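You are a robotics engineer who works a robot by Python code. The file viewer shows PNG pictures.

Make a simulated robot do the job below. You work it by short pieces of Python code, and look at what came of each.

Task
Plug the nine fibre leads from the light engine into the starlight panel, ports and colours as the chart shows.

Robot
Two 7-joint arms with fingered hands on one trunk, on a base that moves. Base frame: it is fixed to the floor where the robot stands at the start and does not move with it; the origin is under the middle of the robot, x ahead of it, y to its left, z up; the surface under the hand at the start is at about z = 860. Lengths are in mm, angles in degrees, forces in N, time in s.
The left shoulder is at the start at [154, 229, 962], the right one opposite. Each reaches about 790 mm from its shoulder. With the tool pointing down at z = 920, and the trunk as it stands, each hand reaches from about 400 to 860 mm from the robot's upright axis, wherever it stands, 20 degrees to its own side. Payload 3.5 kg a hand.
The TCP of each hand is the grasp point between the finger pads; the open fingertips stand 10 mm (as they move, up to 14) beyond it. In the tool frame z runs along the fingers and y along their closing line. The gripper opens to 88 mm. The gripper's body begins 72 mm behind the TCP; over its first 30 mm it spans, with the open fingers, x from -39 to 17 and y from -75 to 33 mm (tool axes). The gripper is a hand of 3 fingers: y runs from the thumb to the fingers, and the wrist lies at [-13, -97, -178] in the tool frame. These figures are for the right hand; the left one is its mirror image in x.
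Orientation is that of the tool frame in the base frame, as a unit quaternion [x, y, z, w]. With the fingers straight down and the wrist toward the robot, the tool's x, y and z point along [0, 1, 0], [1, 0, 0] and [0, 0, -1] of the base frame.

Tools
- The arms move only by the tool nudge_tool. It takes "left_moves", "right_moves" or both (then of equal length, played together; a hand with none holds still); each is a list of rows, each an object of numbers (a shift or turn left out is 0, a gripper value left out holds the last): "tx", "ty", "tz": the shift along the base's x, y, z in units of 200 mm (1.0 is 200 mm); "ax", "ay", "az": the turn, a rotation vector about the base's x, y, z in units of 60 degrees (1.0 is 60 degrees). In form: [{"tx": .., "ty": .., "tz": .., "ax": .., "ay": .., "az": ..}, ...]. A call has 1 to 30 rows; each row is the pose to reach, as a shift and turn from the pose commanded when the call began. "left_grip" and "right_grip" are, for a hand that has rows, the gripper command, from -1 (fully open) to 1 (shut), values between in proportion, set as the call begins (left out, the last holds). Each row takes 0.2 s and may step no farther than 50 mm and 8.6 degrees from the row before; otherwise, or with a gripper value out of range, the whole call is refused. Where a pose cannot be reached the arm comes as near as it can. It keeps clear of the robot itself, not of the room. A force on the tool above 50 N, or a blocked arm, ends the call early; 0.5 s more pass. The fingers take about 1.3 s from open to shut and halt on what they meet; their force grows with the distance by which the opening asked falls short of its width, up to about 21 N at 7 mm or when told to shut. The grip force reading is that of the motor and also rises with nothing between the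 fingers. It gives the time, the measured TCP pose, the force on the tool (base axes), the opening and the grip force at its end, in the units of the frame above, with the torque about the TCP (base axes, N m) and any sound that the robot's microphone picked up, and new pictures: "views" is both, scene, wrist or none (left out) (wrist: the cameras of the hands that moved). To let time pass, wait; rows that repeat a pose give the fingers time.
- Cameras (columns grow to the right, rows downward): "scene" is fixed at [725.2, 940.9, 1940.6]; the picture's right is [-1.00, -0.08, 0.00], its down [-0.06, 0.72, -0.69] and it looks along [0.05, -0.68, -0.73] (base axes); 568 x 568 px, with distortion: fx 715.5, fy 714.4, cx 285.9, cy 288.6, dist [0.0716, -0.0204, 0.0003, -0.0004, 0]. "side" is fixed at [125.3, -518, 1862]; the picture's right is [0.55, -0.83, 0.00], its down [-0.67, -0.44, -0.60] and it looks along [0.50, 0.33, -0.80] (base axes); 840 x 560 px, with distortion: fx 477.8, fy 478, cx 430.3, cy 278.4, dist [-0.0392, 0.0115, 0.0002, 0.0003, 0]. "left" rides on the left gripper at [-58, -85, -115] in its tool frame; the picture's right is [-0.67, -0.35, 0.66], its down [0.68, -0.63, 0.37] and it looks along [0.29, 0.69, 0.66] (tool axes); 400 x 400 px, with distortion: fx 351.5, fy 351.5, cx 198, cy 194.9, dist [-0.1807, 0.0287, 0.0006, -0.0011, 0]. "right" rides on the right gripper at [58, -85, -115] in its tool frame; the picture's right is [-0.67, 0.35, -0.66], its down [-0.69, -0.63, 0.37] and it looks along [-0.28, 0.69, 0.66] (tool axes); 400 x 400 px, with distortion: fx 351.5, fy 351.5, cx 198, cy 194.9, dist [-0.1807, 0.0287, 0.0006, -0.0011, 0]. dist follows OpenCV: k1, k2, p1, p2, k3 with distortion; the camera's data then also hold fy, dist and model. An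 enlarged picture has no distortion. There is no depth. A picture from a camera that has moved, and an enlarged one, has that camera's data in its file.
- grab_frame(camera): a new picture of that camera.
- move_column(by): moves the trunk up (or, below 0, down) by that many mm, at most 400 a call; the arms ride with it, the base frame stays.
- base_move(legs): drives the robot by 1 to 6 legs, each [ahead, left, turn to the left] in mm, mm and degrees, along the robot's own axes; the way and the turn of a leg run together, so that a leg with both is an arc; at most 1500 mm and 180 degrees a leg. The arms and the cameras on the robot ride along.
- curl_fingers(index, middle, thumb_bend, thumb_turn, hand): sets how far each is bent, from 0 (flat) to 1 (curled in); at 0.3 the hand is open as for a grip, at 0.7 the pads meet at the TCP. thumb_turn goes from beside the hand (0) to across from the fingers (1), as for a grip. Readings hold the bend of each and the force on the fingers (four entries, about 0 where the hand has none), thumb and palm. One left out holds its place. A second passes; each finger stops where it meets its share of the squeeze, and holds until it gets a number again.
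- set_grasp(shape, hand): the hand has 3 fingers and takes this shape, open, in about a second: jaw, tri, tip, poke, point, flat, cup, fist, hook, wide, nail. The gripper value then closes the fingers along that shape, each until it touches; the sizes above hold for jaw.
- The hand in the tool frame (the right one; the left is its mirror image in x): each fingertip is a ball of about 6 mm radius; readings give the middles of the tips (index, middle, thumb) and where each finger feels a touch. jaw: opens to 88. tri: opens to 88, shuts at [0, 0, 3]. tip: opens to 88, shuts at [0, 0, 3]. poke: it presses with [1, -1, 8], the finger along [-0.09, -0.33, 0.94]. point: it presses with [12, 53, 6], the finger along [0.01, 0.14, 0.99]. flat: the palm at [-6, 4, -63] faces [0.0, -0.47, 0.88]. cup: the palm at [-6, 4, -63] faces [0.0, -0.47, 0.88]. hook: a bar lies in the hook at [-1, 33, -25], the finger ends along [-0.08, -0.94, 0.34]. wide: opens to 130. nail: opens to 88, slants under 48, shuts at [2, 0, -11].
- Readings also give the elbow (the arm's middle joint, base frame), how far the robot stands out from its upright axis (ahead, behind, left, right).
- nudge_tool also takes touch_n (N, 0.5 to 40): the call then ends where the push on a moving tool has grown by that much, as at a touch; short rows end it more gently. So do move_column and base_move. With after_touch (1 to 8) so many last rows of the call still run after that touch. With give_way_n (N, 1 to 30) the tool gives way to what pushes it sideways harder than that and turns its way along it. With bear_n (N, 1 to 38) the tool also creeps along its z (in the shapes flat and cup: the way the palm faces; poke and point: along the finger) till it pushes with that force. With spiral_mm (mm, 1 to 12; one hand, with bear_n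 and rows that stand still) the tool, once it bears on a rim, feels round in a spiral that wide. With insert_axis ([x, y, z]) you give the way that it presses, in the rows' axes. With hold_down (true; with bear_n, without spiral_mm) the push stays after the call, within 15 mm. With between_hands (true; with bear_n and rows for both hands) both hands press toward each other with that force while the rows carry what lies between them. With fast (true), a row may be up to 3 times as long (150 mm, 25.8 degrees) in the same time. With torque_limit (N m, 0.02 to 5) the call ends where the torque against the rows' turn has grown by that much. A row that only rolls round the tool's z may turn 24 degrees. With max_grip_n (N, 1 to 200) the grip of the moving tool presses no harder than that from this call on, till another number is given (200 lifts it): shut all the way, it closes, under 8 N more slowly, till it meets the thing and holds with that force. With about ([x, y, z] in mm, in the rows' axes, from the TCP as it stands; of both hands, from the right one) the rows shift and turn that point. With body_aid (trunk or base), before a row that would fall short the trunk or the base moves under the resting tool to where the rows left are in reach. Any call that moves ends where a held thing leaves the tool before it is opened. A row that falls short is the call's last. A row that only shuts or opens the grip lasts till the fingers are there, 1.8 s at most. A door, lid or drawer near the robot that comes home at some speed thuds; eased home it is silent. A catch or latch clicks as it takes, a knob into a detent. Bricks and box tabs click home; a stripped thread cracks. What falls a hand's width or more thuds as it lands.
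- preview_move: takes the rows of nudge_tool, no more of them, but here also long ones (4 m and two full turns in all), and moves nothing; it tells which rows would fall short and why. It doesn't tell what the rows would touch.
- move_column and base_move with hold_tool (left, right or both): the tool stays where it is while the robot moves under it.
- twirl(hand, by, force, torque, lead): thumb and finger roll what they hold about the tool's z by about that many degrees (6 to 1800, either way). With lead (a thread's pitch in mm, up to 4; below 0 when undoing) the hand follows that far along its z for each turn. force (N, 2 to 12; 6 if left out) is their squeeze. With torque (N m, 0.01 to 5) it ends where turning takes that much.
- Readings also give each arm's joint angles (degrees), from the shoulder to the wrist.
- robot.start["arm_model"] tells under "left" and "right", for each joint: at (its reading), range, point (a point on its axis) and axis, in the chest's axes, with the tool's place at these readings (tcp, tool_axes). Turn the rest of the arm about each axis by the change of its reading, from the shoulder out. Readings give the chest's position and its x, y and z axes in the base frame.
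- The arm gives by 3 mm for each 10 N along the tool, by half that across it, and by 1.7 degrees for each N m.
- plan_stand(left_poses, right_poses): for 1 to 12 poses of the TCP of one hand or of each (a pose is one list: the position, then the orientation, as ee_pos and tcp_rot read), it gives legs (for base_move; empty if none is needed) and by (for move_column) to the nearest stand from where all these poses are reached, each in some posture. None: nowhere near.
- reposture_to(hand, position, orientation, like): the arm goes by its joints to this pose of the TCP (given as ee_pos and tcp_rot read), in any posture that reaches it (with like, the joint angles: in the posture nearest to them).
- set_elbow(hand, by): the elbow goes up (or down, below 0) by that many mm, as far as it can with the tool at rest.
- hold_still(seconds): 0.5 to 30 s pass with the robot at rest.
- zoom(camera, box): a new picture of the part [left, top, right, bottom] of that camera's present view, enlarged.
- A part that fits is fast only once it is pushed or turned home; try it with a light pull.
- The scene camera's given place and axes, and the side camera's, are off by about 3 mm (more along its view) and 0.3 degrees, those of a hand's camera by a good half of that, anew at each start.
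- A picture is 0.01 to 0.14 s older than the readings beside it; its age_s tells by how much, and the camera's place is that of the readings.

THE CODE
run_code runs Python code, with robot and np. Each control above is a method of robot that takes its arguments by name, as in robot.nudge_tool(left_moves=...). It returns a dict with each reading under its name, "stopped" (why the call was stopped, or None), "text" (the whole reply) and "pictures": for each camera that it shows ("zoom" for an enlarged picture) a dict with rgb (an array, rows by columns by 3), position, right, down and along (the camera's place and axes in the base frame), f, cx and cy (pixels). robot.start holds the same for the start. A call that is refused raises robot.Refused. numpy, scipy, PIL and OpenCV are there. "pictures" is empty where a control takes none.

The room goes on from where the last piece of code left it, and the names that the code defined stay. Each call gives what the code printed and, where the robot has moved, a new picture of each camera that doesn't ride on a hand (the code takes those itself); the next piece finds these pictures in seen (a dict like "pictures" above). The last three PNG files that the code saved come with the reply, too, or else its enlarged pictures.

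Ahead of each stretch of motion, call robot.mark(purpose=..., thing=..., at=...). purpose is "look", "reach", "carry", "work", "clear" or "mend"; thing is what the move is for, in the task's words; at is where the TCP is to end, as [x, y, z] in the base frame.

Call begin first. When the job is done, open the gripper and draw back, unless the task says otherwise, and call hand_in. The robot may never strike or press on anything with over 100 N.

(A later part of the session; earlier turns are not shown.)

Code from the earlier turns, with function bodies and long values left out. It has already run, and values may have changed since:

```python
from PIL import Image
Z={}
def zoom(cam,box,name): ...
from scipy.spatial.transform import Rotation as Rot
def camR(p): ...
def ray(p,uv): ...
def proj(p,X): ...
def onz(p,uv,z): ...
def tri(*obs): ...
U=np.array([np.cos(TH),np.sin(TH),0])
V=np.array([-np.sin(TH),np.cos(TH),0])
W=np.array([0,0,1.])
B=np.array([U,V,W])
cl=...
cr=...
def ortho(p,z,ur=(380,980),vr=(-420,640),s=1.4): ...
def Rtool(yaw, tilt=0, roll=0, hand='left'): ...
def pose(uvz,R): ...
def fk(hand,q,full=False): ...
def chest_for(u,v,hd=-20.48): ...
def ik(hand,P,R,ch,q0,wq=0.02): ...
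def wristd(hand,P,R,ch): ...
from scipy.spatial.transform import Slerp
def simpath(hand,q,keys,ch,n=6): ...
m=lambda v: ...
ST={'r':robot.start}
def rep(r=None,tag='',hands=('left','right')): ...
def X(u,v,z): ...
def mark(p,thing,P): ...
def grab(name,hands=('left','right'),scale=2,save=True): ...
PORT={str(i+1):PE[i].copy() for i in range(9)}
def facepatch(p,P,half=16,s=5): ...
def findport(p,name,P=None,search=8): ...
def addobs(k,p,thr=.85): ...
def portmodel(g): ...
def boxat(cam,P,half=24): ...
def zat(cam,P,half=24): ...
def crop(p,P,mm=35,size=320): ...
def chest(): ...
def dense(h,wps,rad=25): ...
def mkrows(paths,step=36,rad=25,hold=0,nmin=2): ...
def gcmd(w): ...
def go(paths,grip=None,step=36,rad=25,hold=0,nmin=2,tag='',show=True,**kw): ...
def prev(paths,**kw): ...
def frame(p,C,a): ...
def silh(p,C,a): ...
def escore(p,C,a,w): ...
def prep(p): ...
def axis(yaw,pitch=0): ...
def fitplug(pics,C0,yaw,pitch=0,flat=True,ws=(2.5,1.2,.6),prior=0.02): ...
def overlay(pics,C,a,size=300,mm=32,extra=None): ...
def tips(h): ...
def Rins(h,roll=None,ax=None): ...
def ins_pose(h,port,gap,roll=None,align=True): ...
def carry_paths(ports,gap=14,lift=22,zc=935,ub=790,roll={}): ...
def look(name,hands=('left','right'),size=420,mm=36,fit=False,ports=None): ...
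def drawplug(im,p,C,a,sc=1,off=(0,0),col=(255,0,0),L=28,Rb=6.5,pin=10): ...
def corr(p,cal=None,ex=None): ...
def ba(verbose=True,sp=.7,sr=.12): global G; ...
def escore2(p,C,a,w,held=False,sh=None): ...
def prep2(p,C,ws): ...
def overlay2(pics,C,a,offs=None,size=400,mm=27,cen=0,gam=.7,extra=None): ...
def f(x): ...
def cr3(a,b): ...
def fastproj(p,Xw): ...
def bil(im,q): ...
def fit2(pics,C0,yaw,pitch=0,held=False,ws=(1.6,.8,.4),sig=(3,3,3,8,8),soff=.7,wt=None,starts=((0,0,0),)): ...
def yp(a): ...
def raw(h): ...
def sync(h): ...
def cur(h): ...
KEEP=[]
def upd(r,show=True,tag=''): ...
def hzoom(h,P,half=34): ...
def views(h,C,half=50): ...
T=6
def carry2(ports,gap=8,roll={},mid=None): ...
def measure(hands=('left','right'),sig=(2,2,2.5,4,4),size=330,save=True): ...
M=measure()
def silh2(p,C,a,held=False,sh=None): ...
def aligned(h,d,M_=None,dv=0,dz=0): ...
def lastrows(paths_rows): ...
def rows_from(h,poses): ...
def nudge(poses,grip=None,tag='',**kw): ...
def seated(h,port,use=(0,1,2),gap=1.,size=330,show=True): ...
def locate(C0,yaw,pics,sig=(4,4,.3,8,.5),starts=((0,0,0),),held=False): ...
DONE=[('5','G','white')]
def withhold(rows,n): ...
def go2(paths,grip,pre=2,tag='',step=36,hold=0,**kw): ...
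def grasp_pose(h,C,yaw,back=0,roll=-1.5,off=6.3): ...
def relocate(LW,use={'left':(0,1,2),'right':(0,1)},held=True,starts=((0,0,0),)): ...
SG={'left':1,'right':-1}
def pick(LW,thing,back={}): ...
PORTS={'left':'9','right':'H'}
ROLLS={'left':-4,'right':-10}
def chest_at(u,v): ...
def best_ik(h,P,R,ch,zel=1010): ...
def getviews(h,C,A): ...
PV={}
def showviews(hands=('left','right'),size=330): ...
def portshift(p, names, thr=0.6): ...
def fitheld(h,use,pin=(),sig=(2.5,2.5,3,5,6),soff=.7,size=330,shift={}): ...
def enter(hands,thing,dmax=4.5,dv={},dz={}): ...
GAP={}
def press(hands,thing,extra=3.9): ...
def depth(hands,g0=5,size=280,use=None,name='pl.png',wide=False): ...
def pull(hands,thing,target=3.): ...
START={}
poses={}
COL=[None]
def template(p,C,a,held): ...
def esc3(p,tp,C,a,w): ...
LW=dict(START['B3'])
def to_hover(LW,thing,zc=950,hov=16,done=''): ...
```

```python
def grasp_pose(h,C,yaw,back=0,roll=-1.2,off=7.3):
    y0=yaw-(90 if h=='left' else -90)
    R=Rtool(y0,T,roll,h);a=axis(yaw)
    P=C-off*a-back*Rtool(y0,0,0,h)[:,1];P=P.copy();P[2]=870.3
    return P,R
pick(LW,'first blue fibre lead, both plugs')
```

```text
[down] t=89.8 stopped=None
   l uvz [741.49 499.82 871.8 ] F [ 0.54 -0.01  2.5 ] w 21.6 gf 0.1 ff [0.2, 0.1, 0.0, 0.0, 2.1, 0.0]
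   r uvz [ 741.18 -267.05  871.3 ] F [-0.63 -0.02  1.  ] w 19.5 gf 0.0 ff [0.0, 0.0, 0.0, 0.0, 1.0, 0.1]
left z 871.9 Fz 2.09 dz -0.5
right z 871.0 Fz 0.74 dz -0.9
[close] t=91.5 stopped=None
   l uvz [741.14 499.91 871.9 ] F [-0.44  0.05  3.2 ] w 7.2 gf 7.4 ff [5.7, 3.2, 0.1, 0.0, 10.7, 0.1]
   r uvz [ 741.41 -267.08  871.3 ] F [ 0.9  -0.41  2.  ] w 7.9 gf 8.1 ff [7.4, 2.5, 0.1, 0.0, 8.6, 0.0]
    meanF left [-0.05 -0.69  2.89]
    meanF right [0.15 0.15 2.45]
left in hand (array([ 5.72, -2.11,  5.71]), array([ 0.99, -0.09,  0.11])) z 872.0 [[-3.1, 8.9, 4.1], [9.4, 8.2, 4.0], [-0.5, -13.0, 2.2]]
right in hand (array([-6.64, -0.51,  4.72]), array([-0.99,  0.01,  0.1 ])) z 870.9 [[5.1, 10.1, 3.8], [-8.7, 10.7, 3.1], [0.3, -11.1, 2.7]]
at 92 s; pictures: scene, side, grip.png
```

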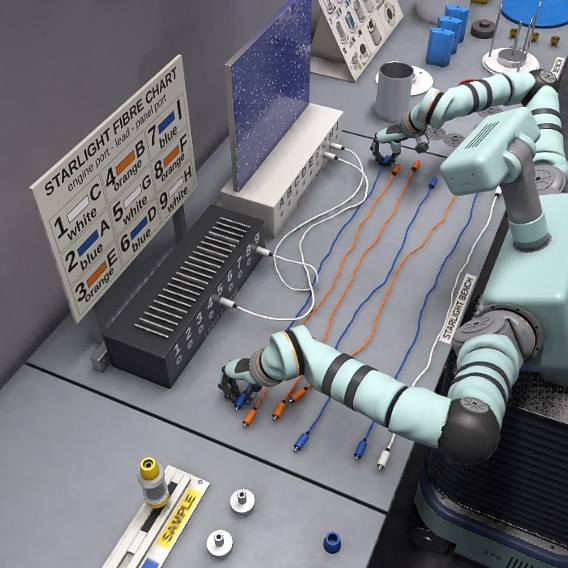

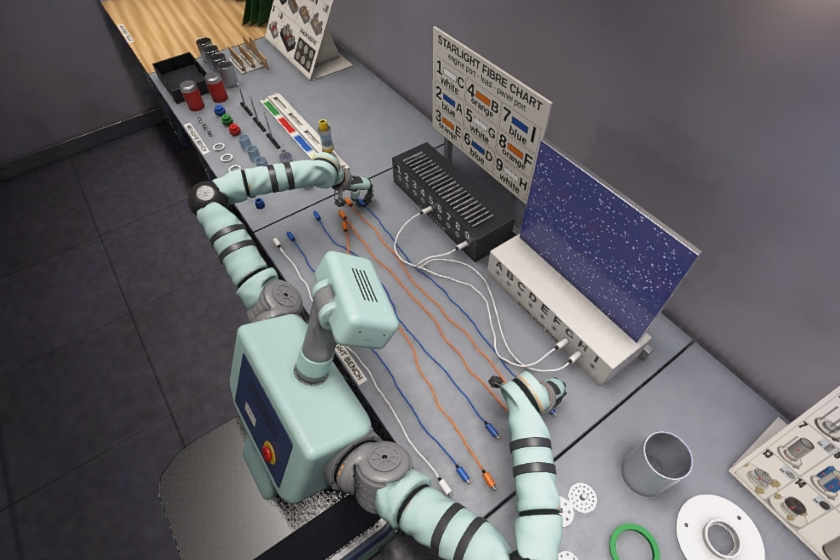

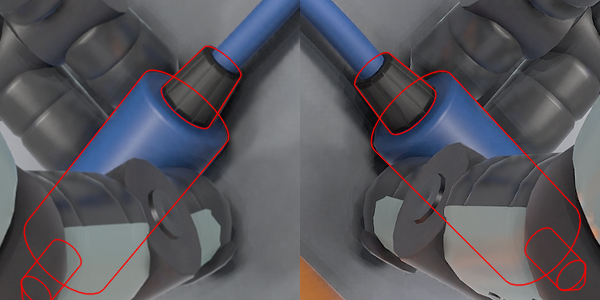

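```python
def carry(thing,gap=8,zc=950,ub=760,shiftP=np.zeros(3),step=38,final=True):
    paths={}
    for h in PORTS:
        P,R=cur(h);Pt,Rt=ins_pose(h,PORTS[h],gap,ROLLS[h]);Pt=Pt-shiftP;b=B@P;bt=B@Pt;sl=Slerp([0,1],Rot.from_matrix([R,Rt]));s=SG[h]
        far=abs(b[1]-bt[1])>70
        mid=X(min(ub,b[0]*.6+bt[0]*.4),b[1]*.5+bt[1]*.5,zc if far else 925)
        paths[h]=[(P+25*W-4*s*V,R,15),(mid,sl(.6).as_matrix(),100),(Pt-18*U+(30 if far else 14)*W,Rt,22),(Pt,Rt)]
    mark('carry',thing,paths['right'][-1][0]+shiftP)
    r=go(paths,step=step,max_grip_n=7,tag='carry')
    print('elbows',B@np.array(r['left_elbow']),B@np.array(r['right_elbow']),'j5',r['left_joint angles'][4],r['right_joint angles'][4]);return r
PORTS={'left':'7','right':'I'};ROLLS={'left':-7,'right':-7}
r=carry('blue fibre lead to ports 7 and I')
if r['stopped'] is None: showviews(size=300)
```

```text
[carry] t=95.4 stopped=None
   l uvz [831.35 257.23 907.  ] F [ 0.67 -0.93  0.1 ] w 7.2 gf 7.1 ff [3.6, 3.2, 0.0, 0.0, 7.2, 0.0]
   r uvz [ 834.99 -269.27  908.4 ] F [-0.39 -0.68 -1.1 ] w 8.0 gf 6.9 ff [5.2, 2.2, 0.0, 0.0, 7.4, 0.0]
elbows [576.11 476.17 978.7 ] [ 556.17 -437.35  982.6 ] j5 158.8 162.9
left predicted tip-port [-7.7   1.93 -3.43] [-0. -0.]
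right predicted tip-port [-5.92 -1.98 -0.97] [-0.   0.2]
at 95 s; pictures: scene, side, pl.png
```

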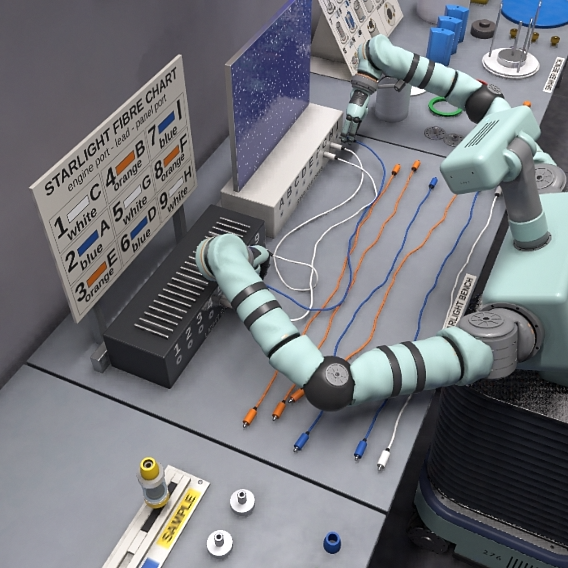

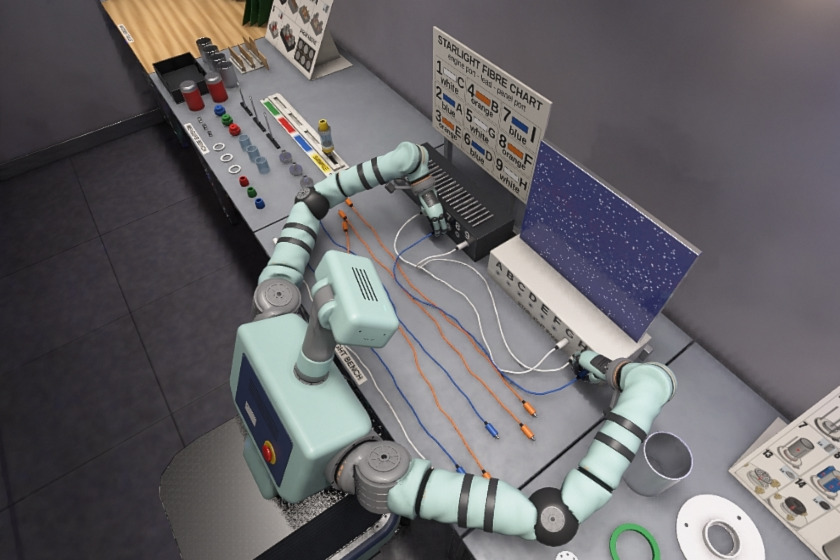

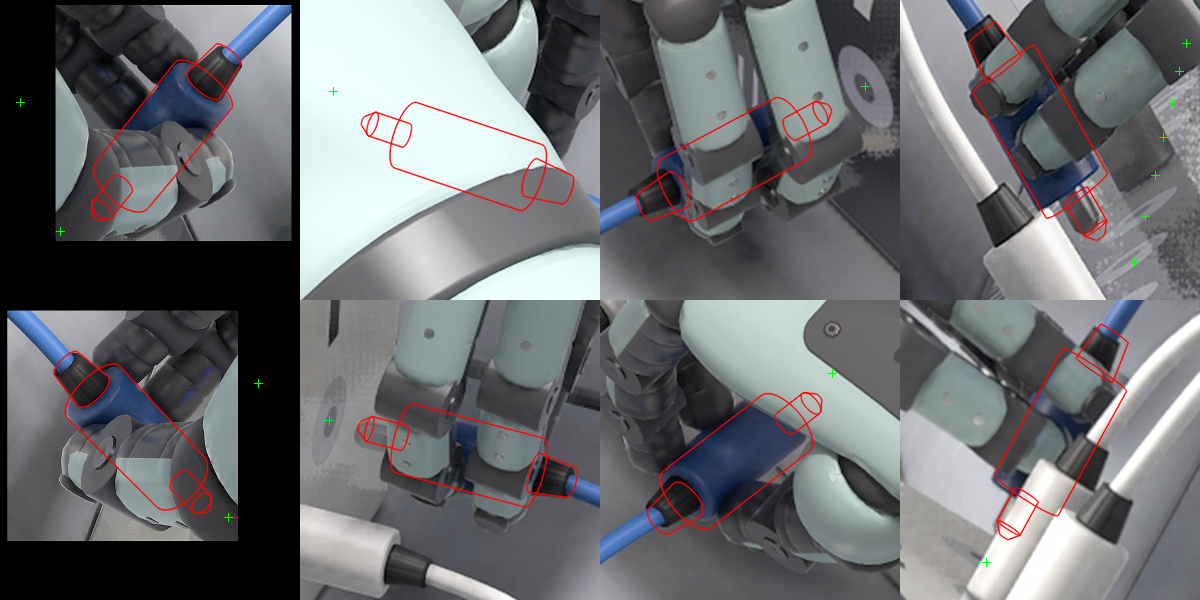

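```python
def fitboth(pl=['other'],pr=['scene'],ul=['own','side','other'],ur=['own','scene','side'],size=280):
    Image.fromarray(np.vstack([fitheld('left',[k for k in ul if k in PV['left']],pin=pl,size=size),fitheld('right',[k for k in ur if k in PV['right']],pin=pr,size=size)])[:,:3*size if len(ur)<4 else None]).save('pl.png')
fitboth()
```

```text
left tip-port [-8.84  0.56 -5.66] yaw,pitch -3.6 -3.3 inhand [ 4.56 -2.22  6.48] [ 0.98 -0.03  0.17] off [0.9 0.4 0.9]
right tip-port [-5.7  -2.29 -0.54] yaw,pitch -1.0 1.0 inhand [-6.88 -0.39  4.64] [-1.   -0.01  0.09] off [0.4 0.5 0.9]
at 95 s; pictures: pl.png
```

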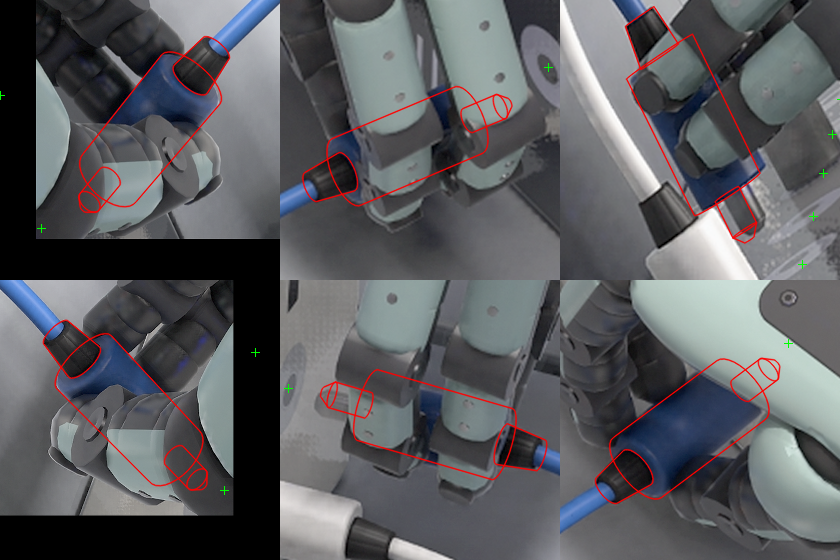

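```python
def template(p,C,a,held):
    if COL[0] and held:
        P,Q,K=silh2(p,C,a,False);e,n,d=frame(p,C,a);M_=np.array([a,e,n]);L=(P-C)@M_.T;Qn=Q@M_.T
        keep=(L[:,0]<=14.5);L,Qn,K=L[keep],Qn[keep],K[keep]
        side=(K==0)&(np.abs(L[:,0])<13)
        L=np.vstack([L,L[side]+[1.4,0,0]]);Qn=np.vstack([Qn,Qn[side]]);K=np.r_[K,K[side]]
        if p.get('pin'):
            P2,Q2,K2=silh2(p,C,a,True);L2=(P2-C)@M_.T;k=L2[:,0]>14.5
            L=np.vstack([L,L2[k]]);Qn=np.vstack([Qn,(Q2@M_.T)[k]]);K=np.r_[K,np.full(k.sum(),2)]
        return L,Qn,K
    P,Q,K=silh2(p,C,a,held);e,n,d=frame(p,C,a);M_=np.array([a,e,n]);L=(P-C)@M_.T
    K=K.copy();K[(K==0)&(L[:,0]>14.5)]=2
    return L,Q@M_.T,K
def esc3(p,tp,C,a,w):
    e=p['position']-C;e=e-a*(e@a);e/=np.sqrt(e@e);M_=np.array([a,e,cr3(a,e)])
    P=C+tp[0]@M_;Q=tp[1]@M_;n=len(P);v=bil(p['_f'][w],fastproj(p,np.vstack([P-Q*w,P+Q*w])))
    d=v[n:]-v[:n];m2=(d*d).sum(1);K=tp[2];m2[(K==1)&(d.sum(1)<0)]=0
    m2=np.where(K==2,np.minimum(m2,50**2)*np.where(d.sum(1)<0,.3,1),m2)
    if COL[0]:
        c=(v[:,2]-v[:,0]-8)*(1 if COL[0]=='blue' else -1);c=np.clip((c-6)/30,0,1)
        s=np.where(K==0,22*(c[:n]*(1-c[n:])-1.0*c[n:]),(m2+25)**.35-3)
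        return np.sum(s)/40
    return np.mean((m2+25)**.35)
fitboth(pl=[],pr=[],size=400)
```

```text
left tip-port [-8.65  1.5  -3.77] yaw,pitch -2.1 -0.6 inhand [ 4.75 -2.45  5.67] [ 0.99 -0.06  0.12] off [0.8 0.5 0.9]
right tip-port [-5.72 -0.31 -2.24] yaw,pitch 1.7 -1.1 inhand [-6.76  0.35  5.56] [-0.99  0.04  0.13] off [0.3 0.7 1.1]
at 95 s; pictures: pl.png
```

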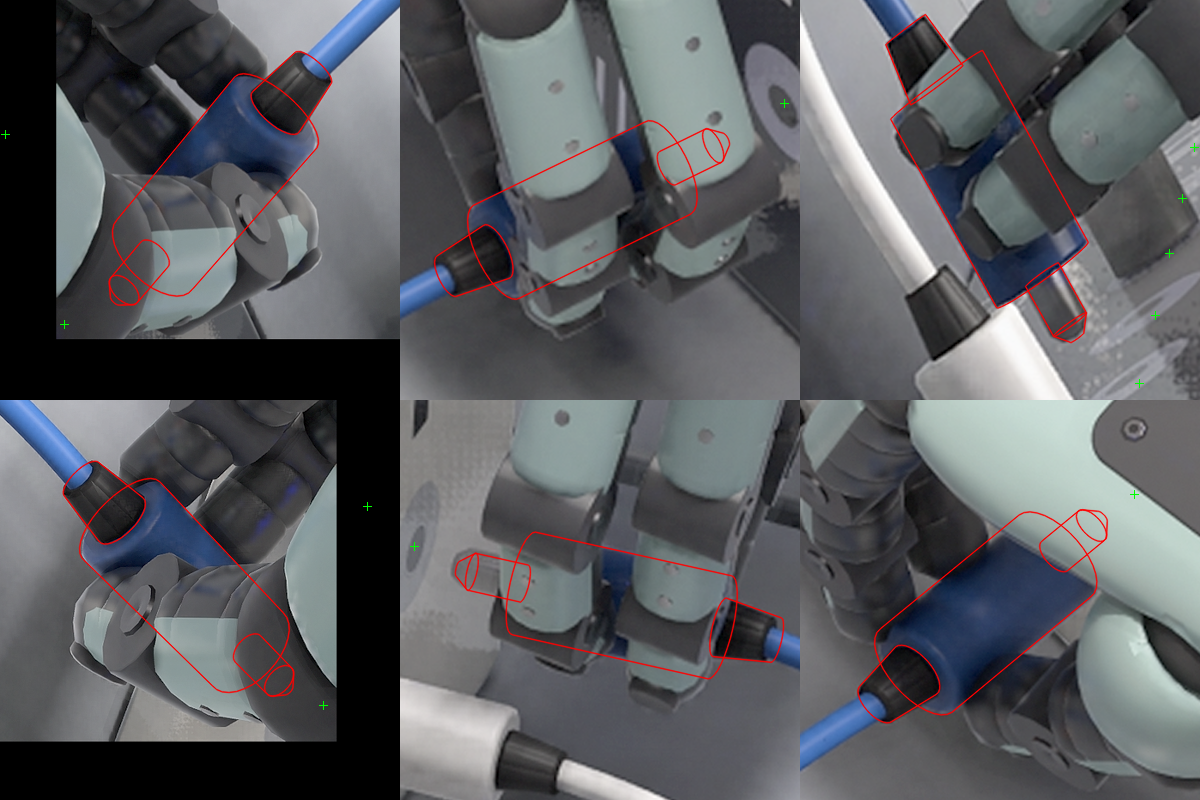

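```python
r=enter(['left','right'],'blue fibre lead into ports 7 and I',dmax=5)
USE={'left':['own','side','other'],'right':['own','scene','side']}
depth(['left','right'],6,size=220)
```

```text
[enter] t=97.2 stopped=None
   l uvz [843.12 253.73 910.5 ] F [-3.23  0.93  0.5 ] w 7.8 gf 10.3 ff [6.2, 3.1, 0.0, 0.0, 10.4, 0.0]
   r uvz [ 843.39 -268.06  910.5 ] F [-3.52  0.29 -0.3 ] w 8.5 gf 9.5 ff [7.2, 2.5, 0.1, 0.1, 9.8, 0.1]
    meanF left [-3.55  0.72  0.12]
    meanF right [-2.66  0.1  -0.44]
left 7 shoulder [-6.37 -0.2   0.13] rear [-34.28  -1.37   2.01] yaw,pitch 2.4 -3.8 [0.3 0.3 0.7]
right I shoulder [-7.   -0.05 -0.35] rear [-34.95  -0.02   1.44] yaw,pitch -0.1 -3.7 [0.1 0.7 0.5]
at 97 s; pictures: scene, side, pl.png
```

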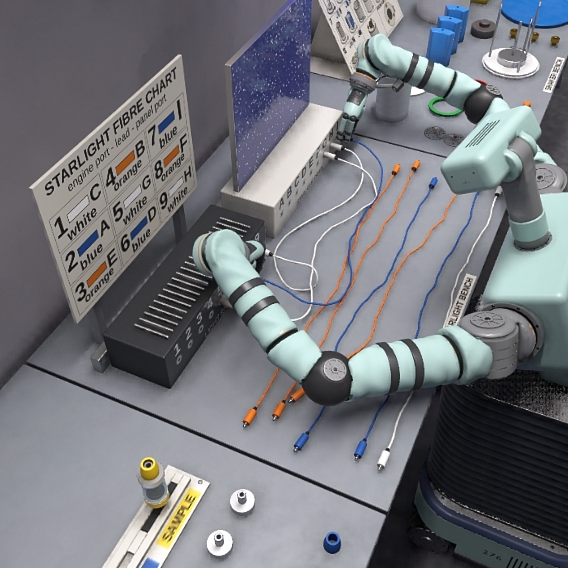

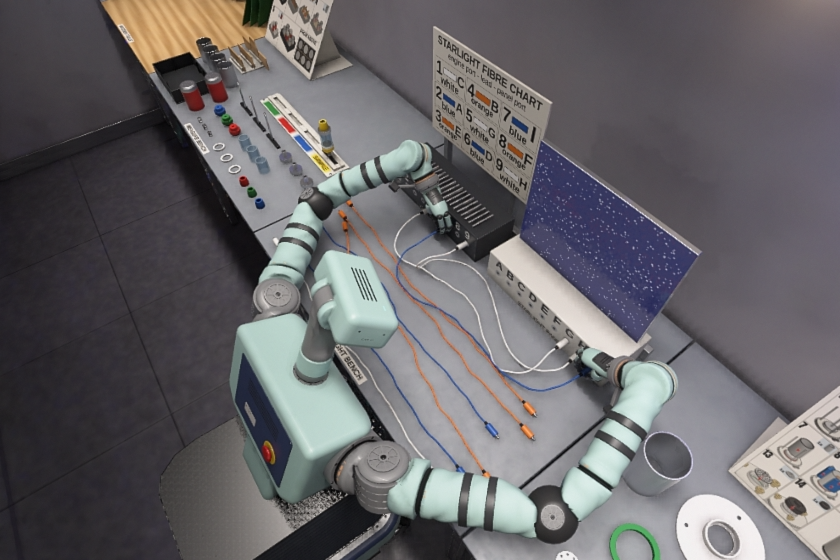

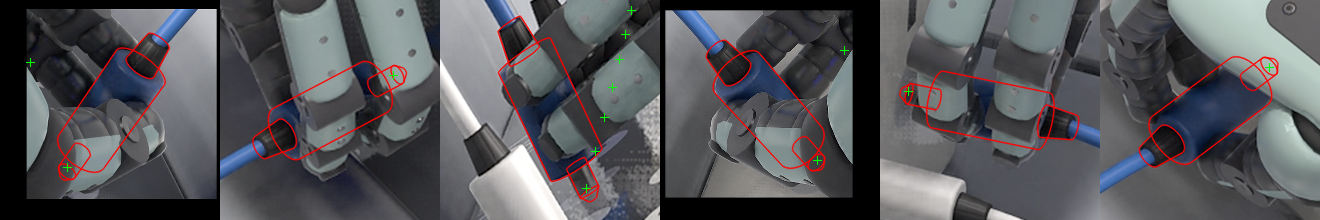

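```python
def press(hands,thing,extra=5.0,bias=1.0):
    poses={}
    for h in hands:
        P,R=cur(h);g,rear=GAP[h];d=-.75*np.clip(rear[1],-3,3)*V-.7*np.clip(rear[2],-3,3)*W;Lp=g+extra
        poses[h]=[(P+d+f*Lp*U+min(1,f*1.5)*bias*SG[h]*V,R) for f in(.1,.3,.5,.68,.85,1,1,1)]
    mark('work',thing,poses[hands[0]][-1][0])
    return nudge(poses,touch_n=17,max_grip_n=20,tag='press')
def pull(hands,thing,target=2.8):
    poses={}
    for h in hands:
        P,R=cur(h);F=np.array(ST['r'].get(h+'_mean force',ST['r'][h+'_ft_force']));d=min(9.5,(target-F@U)/1.72)
        rear=GAP[h][1];lat=-np.clip(rear[1],-2.5,2.5)*.4*V-.6*SG[h]*V+.5*W
        poses[h]=[(P-f*d*U+lat*f,R) for f in(.4,.8,1,1,1)]
    mark('work',thing+': light pull',poses[hands[0]][-1][0])
    return nudge(poses,max_grip_n=12,tag='pull')
r=press(['left','right'],'blue fibre lead into ports 7 and I')
depth(['left','right'],0,size=220)
```

```text
[press] t=99.3 stopped=None
   l uvz [852.48 254.66 915.6 ] F [-12.97   0.71   1.2 ] w 5.7 gf 20.0 ff [9.9, 6.3, 0.0, 0.0, 16.9, 0.0]
   r uvz [ 852.93 -267.59  910.7 ] F [-12.44   0.16   0.7 ] w 6.3 gf 19.9 ff [13.5, 6.2, 0.1, 0.0, 20.0, 0.0]
    meanF left [-13.23   1.37   1.4 ]
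    meanF right [-12.27   0.37   0.21]
     heard snap
left 7 shoulder [-3.68 -0.18  0.65] rear [-31.48  -1.09   3.82] yaw,pitch 1.9 -6.5 [0.5 0.7 0.4]
right I shoulder [ 0.   -0.8  -0.31] rear [-27.93   0.96   0.62] yaw,pitch -3.6 -1.9 [0.3 0.4 0.4]
at 99 s; pictures: scene, side, pl.png
```

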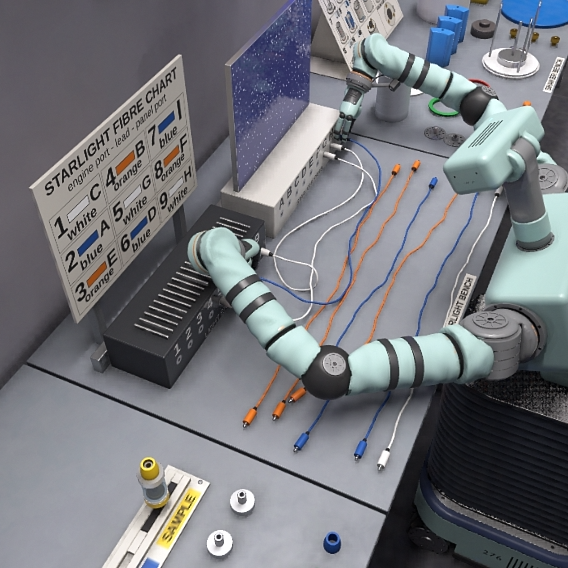

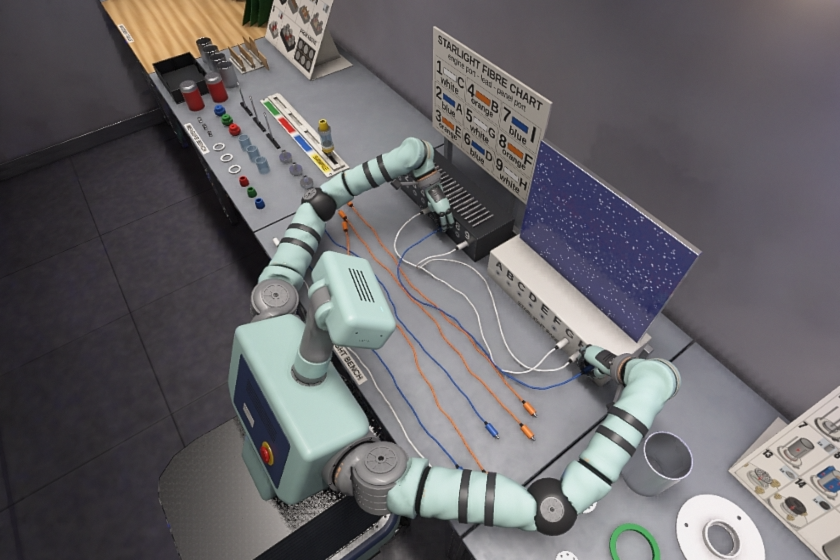

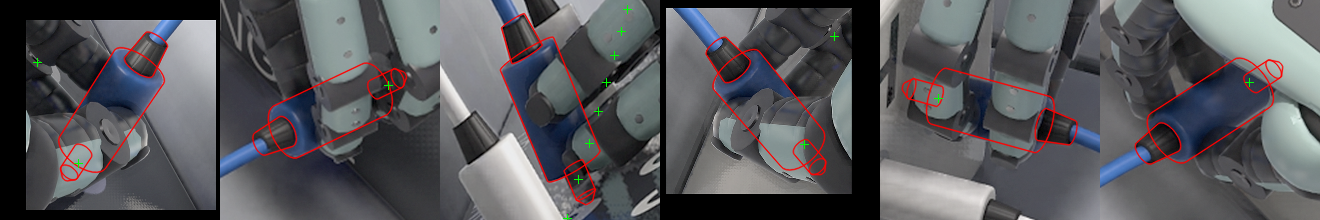

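```python
for k in KEEP[-3:]:
    print(k['left_joint angles'],k['right_joint angles'],k['chest position'],k['chest axes'][0],B@np.array(k['left_ee_pos']),B@Rot.from_quat(k['left_tcp_rot']).as_matrix()[:,2],k['left_torque'],k['left_fingertips'],k.get('left_touch'),k['robot x, y, heading'])
depth(['left'],4,size=450)
```

```text
[98.7, 73.9, -47.8, 78.3, 158.8, -102.2, -32.0] [97.7, 78.4, -48.3, 71.3, 162.9, -106.9, -34.2] [298.0, -79.8, 948.3] [0.8493, -0.3226, -0.4178] [831.35 257.23 907.  ] [ 0.11 -0.13 -0.99] [0.01, -0.01, 0.0] [[-5.0, 8.7, 4.4], [9.4, 8.2, 4.0], [-0.5, -13.0, 2.2]] [[-5.0, 5.2, 3.3], [8.8, 3.7, 4.3], [-0.2, -9.5, 2.9]] [202.4, -44.1, -20.5]
[100.1, 72.0, -48.0, 75.4, 156.8, -101.6, -31.4] [97.9, 77.5, -47.9, 70.2, 160.5, -105.1, -34.5] [297.7, -78.9, 947.4] [0.8498, -0.3228, -0.4168] [843.12 253.73 910.5 ] [ 0.12 -0.13 -0.98] [0.04, 0.04, 0.02] [[-5.7, 10.3, 3.5], [9.4, 8.2, 4.0], [-0.4, -11.7, 2.4]] [[-6.7, 5.7, 2.9], [8.3, 3.8, 4.9], [0.0, -8.5, 3.4]] [202.4, -44.1, -20.5]
[101.4, 69.7, -48.5, 70.8, 157.1, -104.0, -32.1] [99.3, 74.8, -48.5, 65.7, 160.1, -107.0, -35.1] [293.6, -78.4, 949.5] [0.8514, -0.3234, -0.413] [852.48 254.66 915.6 ] [ 0.12 -0.13 -0.98] [-0.02, 0.04, -0.05] [[-4.7, 8.8, 4.0], [9.9, 7.1, 3.4], [-3.2, -10.0, 1.0]] [[-4.9, 5.2, 4.2], [9.1, 4.5, 5.8], [-3.1, -6.7, 3.4]] [202.4, -44.1, -20.5]
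left 7 shoulder [-3.62 -0.03  0.51] rear [-31.43  -0.98   3.68] yaw,pitch 2.0 -6.5 [0.7 0.6 0.2]
at 99 s; pictures: pl.png
```

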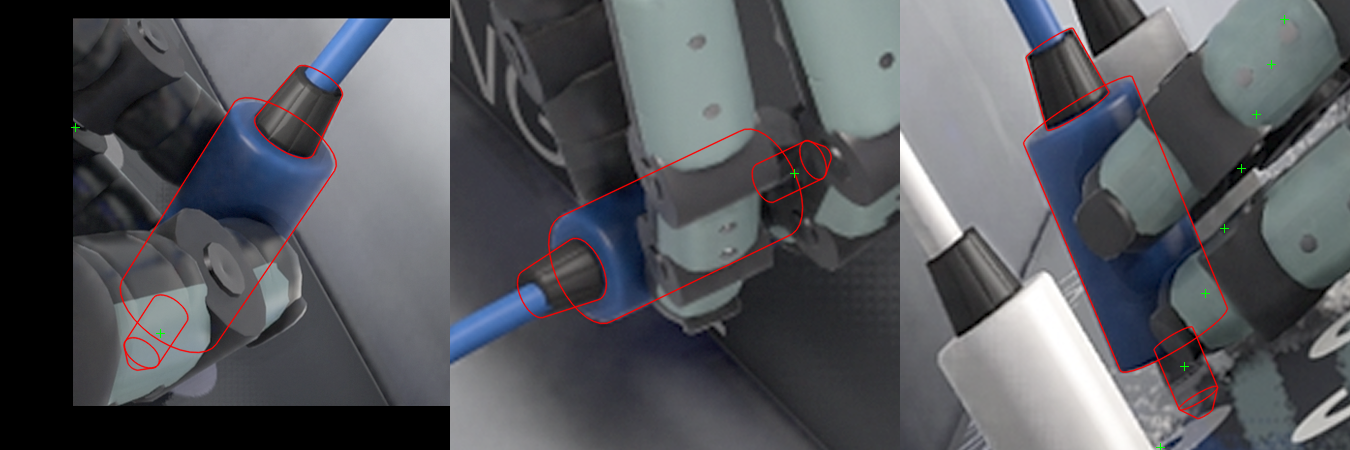

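```python
Pl,Rl=cur('left');Pr,Rr=cur('right')
mark('work','blue fibre lead at panel port I: light pull',Pr-4*U)
r=nudge({'left':[(Pl+f*(-6.3*U-1.5*W),Rl) for f in(.4,.8,1,1,1)],'right':[(Pr+f*(-8.6*U+1.2*W),Rr) for f in(.4,.8,1,1,1)]},max_grip_n=12,tag='pull/ease')
depth(['left','right'],2,size=220)
P,R=cur('left');print('in hand',R.T@(M['left'][0]-P),R.T@M['left'][1])
```

```text
[pull/ease] t=100.6 stopped=None
   l uvz [850.42 254.75 910.5 ] F [1.22 0.45 4.5 ] w 8.6 gf 4.6 ff [3.1, 2.9, 0.0, 0.0, 5.5, 0.0]
   r uvz [ 848.34 -269.3   910.5 ] F [ 3.14 -0.96 -0.7 ] w 7.4 gf 12.6 ff [7.9, 3.2, 0.0, 0.0, 12.4, 0.0]
    meanF left [-0.51  0.71  5.4 ]
    meanF right [ 3.29 -1.43 -0.48]
left 7 shoulder [-4.36  0.12 -0.5 ] rear [-32.19   0.9   -3.48] yaw,pitch -1.6 6.1 [0.6 0.6 0.7]
right I shoulder [-0.14 -0.87 -0.06] rear [-28.13  -1.18   0.66] yaw,pitch 0.6 -1.5 [0.3 0.  0.3]
in hand [-0.52 -2.71  7.2 ] [ 1.   -0.02  0.02]
at 101 s; pictures: scene, side, pl.png
```

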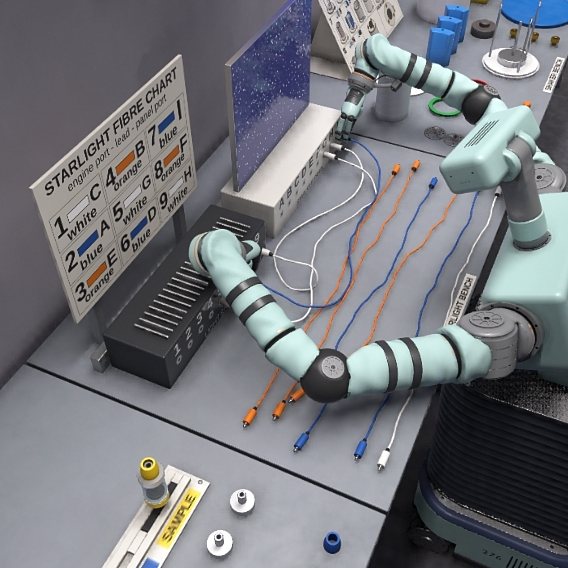

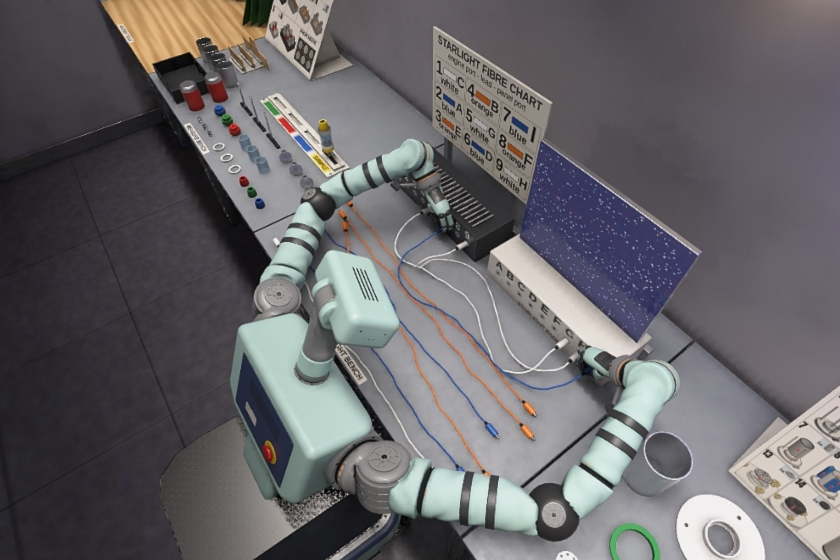

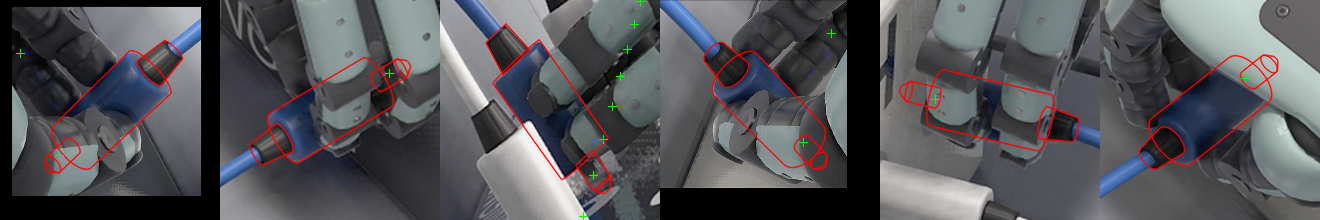

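```python
h='left';P,R=cur(h);C,A=M[h]
Pn=C+.6*W-R@np.array([7.3,-1.8,3.9]);Pn+=1.3*W*0;print(B@(Pn-P))
d=Pn-P+1.3*W   # the arm now presses down 5 N and will sink that much when free
mark('mend','blue fibre lead at engine port 7: grip anew',Pn)
r=nudge({h:[(P+1.0*W,R),(P+1.0*W,R),(P+d*.6,R),(P+d,R)]},grip=gcmd(19),tag='loosen')
depth(['left'],4,size=330)
P,R=cur('left');print('in hand',R.T@(M['left'][0]-P),R.T@M['left'][1],r['left_fingertips'])
```

```text
[-7.29  0.82 -3.76]
[loosen] t=102.5 stopped=None
   l uvz [842.32 257.27 905.4 ] F [-0.22  0.88 -0.9 ] w 19.1 gf 0.0 ff [0.0, 0.1, 0.0, 0.0, 0.0, 0.1]
left 7 shoulder [-3.4   0.58 -1.12] rear [-31.32   1.03  -3.3 ] yaw,pitch -0.9 4.5 [0.6 0.3 0.5]
in hand [ 8.38 -0.64  3.65] [ 1.   -0.04  0.05] [[-4.3, 14.9, 2.9], [8.8, 15.0, 2.8], [0.5, -15.7, 2.1]]
at 103 s; pictures: scene, side, pl.png
```

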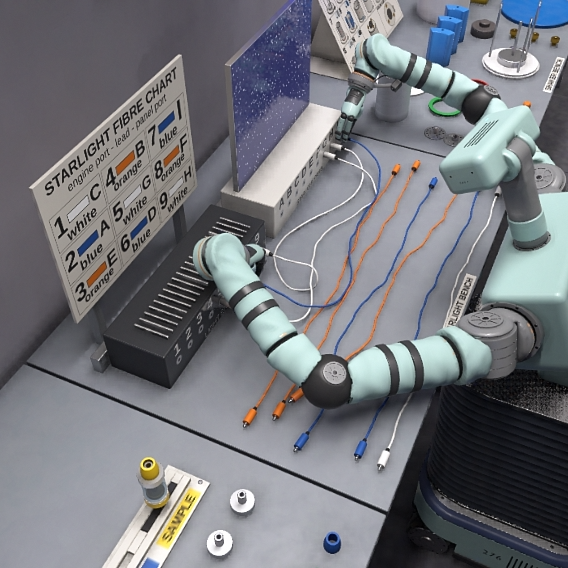

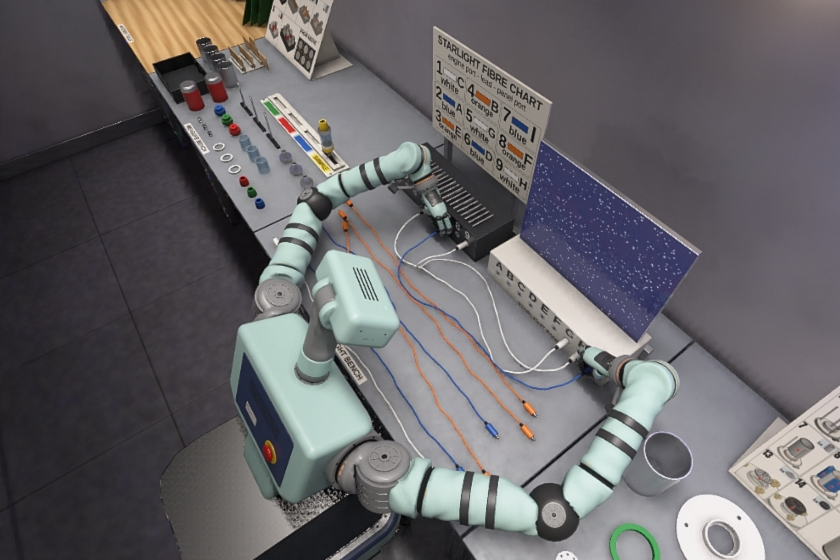

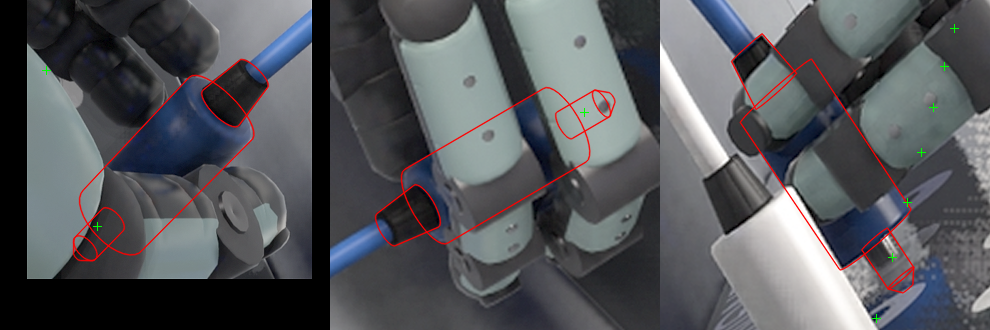

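```python
h='left';P,R=cur(h);P1=P+1.6*U
mark('mend','blue fibre lead at engine port 7: grip anew',P1)
r=nudge({h:[(P1,R)]*3},grip=1.0,max_grip_n=18,tag='shut')
P,R=cur(h);d=1.3*W
mark('work','blue fibre lead into engine port 7',P+5*U)
r=nudge({h:[(P+d*min(1,f*3)+f*8.2*U,R) for f in(.1,.3,.5,.7,.88,1,1,1)]},touch_n=18,max_grip_n=20,tag='press')
depth(['left'],0,size=260)
```

```text
[shut] t=103.6 stopped=None
   l uvz [844.27 256.93 905.9 ] F [-1.61  0.89  0.7 ] w 9.1 gf 18.2 ff [10.4, 4.9, 0.0, 0.0, 15.2, 0.1]
    meanF left [-0.45 -0.38  0.29]
[press] t=105.3 stopped=None
   l uvz [850.43 256.14 908.6 ] F [-13.41  -0.1   -2.6 ] w 7.6 gf 20.2 ff [11.5, 7.5, 0.0, 0.1, 18.3, 0.0]
    meanF left [-13.73  -0.45  -1.52]
left 7 shoulder [-1.37 -1.04  0.8 ] rear [-29.25  -1.43   3.38] yaw,pitch 0.8 -5.3 [0.3 0.5 0.5]
at 105 s; pictures: scene, side, pl.png
```

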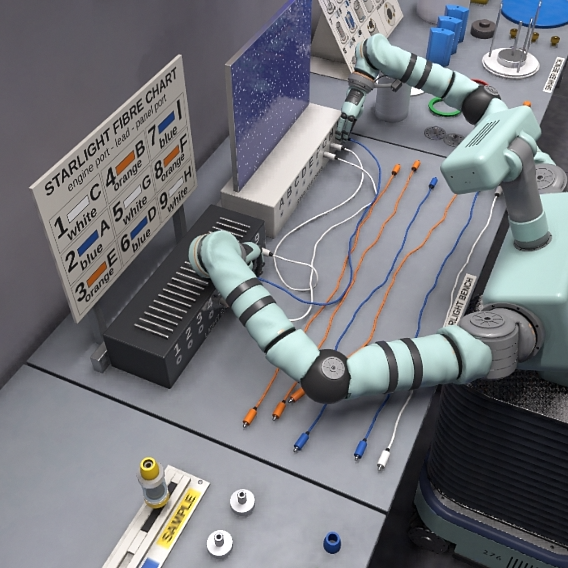

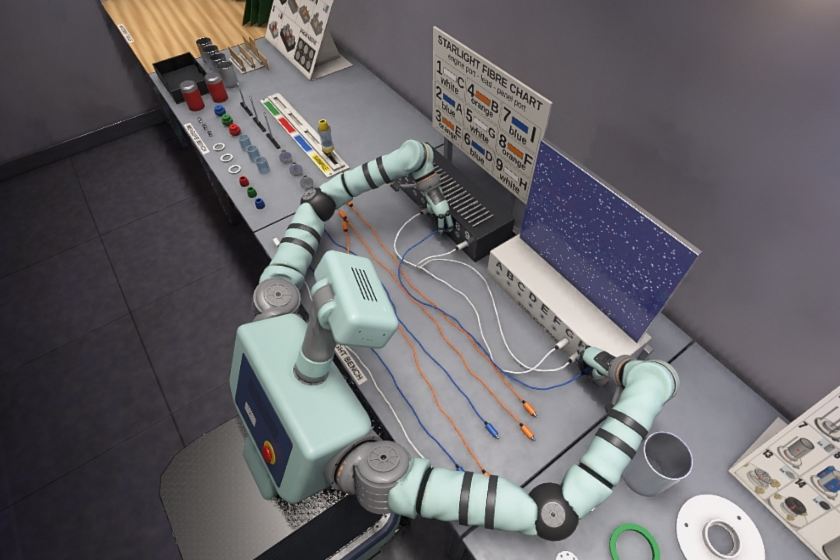

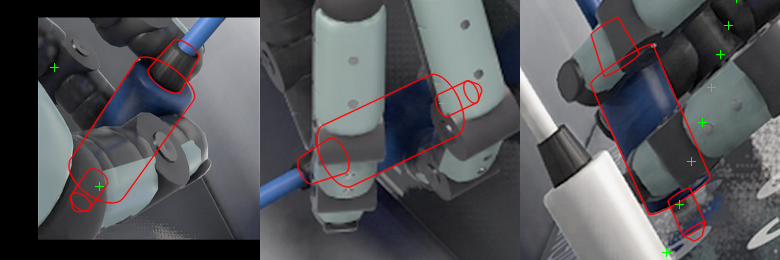

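```python
print(r['left_fingertips'],r.get('left_touch'),r['left_bend'])
Cs=M['left'][0];pv=PV['left']
a_=overlay2([pv[k] for k in('own','side','other')],Cs,M['left'][1],None,size=480,mm=30,extra=np.array(list(PORT.values())))
Image.fromarray(a_).save('pl.png')
```

```text
[[-14.0, 8.3, 3.2], [8.3, 9.7, 3.4], [-4.0, -9.1, 1.9]] [[-10.9, 7.1, 1.8], [7.9, 6.8, 3.1], [-4.0, -5.0, 0.5]] [0.65, 0.66, 0.65, 1.0]
at 105 s; pictures: pl.png
```

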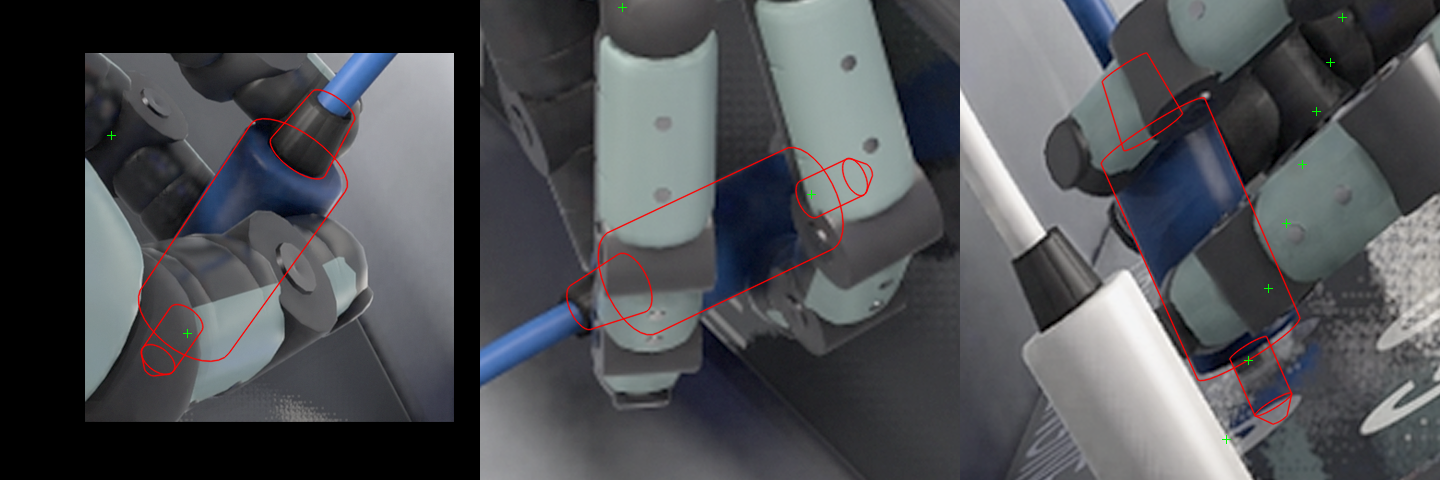

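```python
h='left';P,R=cur(h);d=-2.6*W+.9*V+1.0*U
mark('work','blue fibre lead into engine port 7',P+d)
r=nudge({h:[(P+d*f,R) for f in(.4,.8,1,1,1)]},tag='straighten')
depth(['left'],0,size=330)
```

```text
[straighten] t=106.4 stopped=None
   l uvz [851.4  258.42 905.4 ] F [-12.19  -0.81  -0.3 ] w 7.4 gf 19.5 ff [16.3, 9.6, 0.0, 0.0, 18.8, 0.0]
    meanF left [-12.06  -1.75   0.61]
     heard snap
left 7 shoulder [-1.67 -0.81 -1.11] rear [-28.98   2.81   3.89] yaw,pitch -7.5 -10.3 [0.3 0.2 0.2]
at 107 s; pictures: scene, side, pl.png
```

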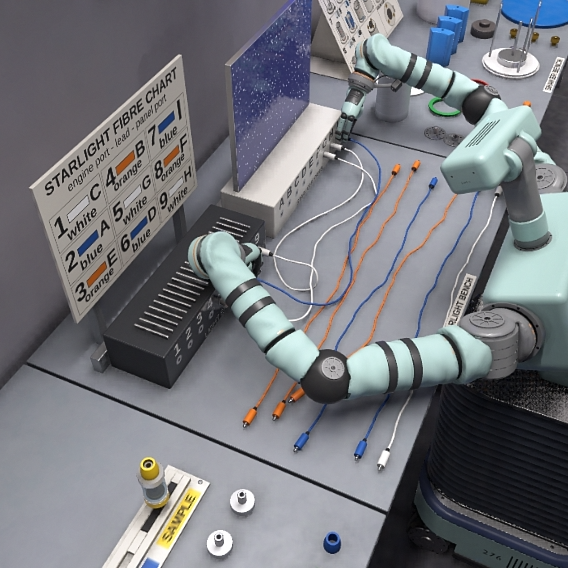

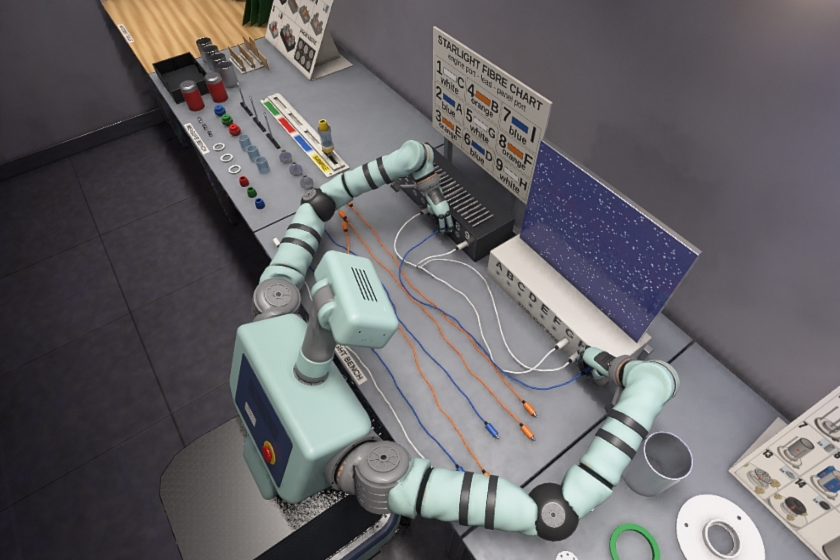

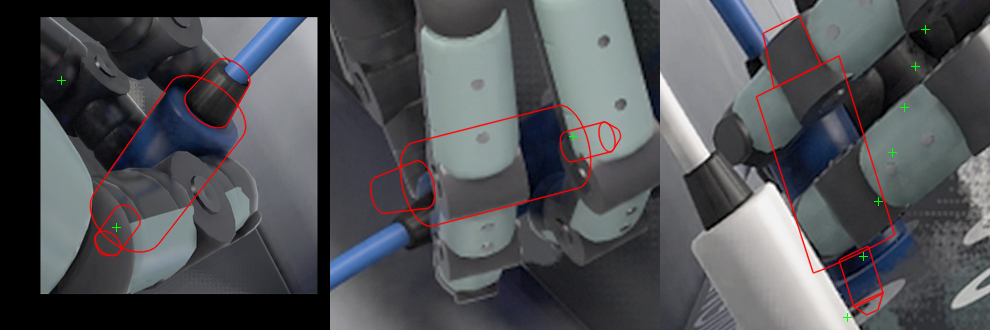

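```python
h='left';P,R=cur(h);d=-6.6*U+1.8*W-.8*V
mark('work','blue fibre lead at engine port 7: light pull',P+d)
r=nudge({h:[(P+d*f,R) for f in(.4,.8,1,1,1)]},max_grip_n=12,tag='pull')
depth(['left'],0,size=260)
COL[0]='orange'
LW=dict(START['O4']);relocate(LW,use={'left':(1,),'right':(1,2)},held=False,starts=((0,0,0),(-4,0,0),(4,0,0)))
```

```text
[pull] t=107.6 stopped=None
   l uvz [849.53 257.4  907.2 ] F [ 2.46  1.13 -0.1 ] w 7.5 gf 12.4 ff [7.7, 5.3, 0.1, 0.0, 13.0, 0.0]
    meanF left [ 3.75  0.09 -0.47]
left 7 shoulder [-0.06  0.12  0.24] rear [-28.02   0.67   1.76] yaw,pitch -1.1 -3.1 [0.5 0.2 0.7]
left plug [708.34 530.62 867.  ] 87.5 [0.5]
right plug [ 706.83 -250.7   867.08] -90.1 [0.1 0.4]
at 108 s; pictures: scene, side, pl.png, loc.png
```

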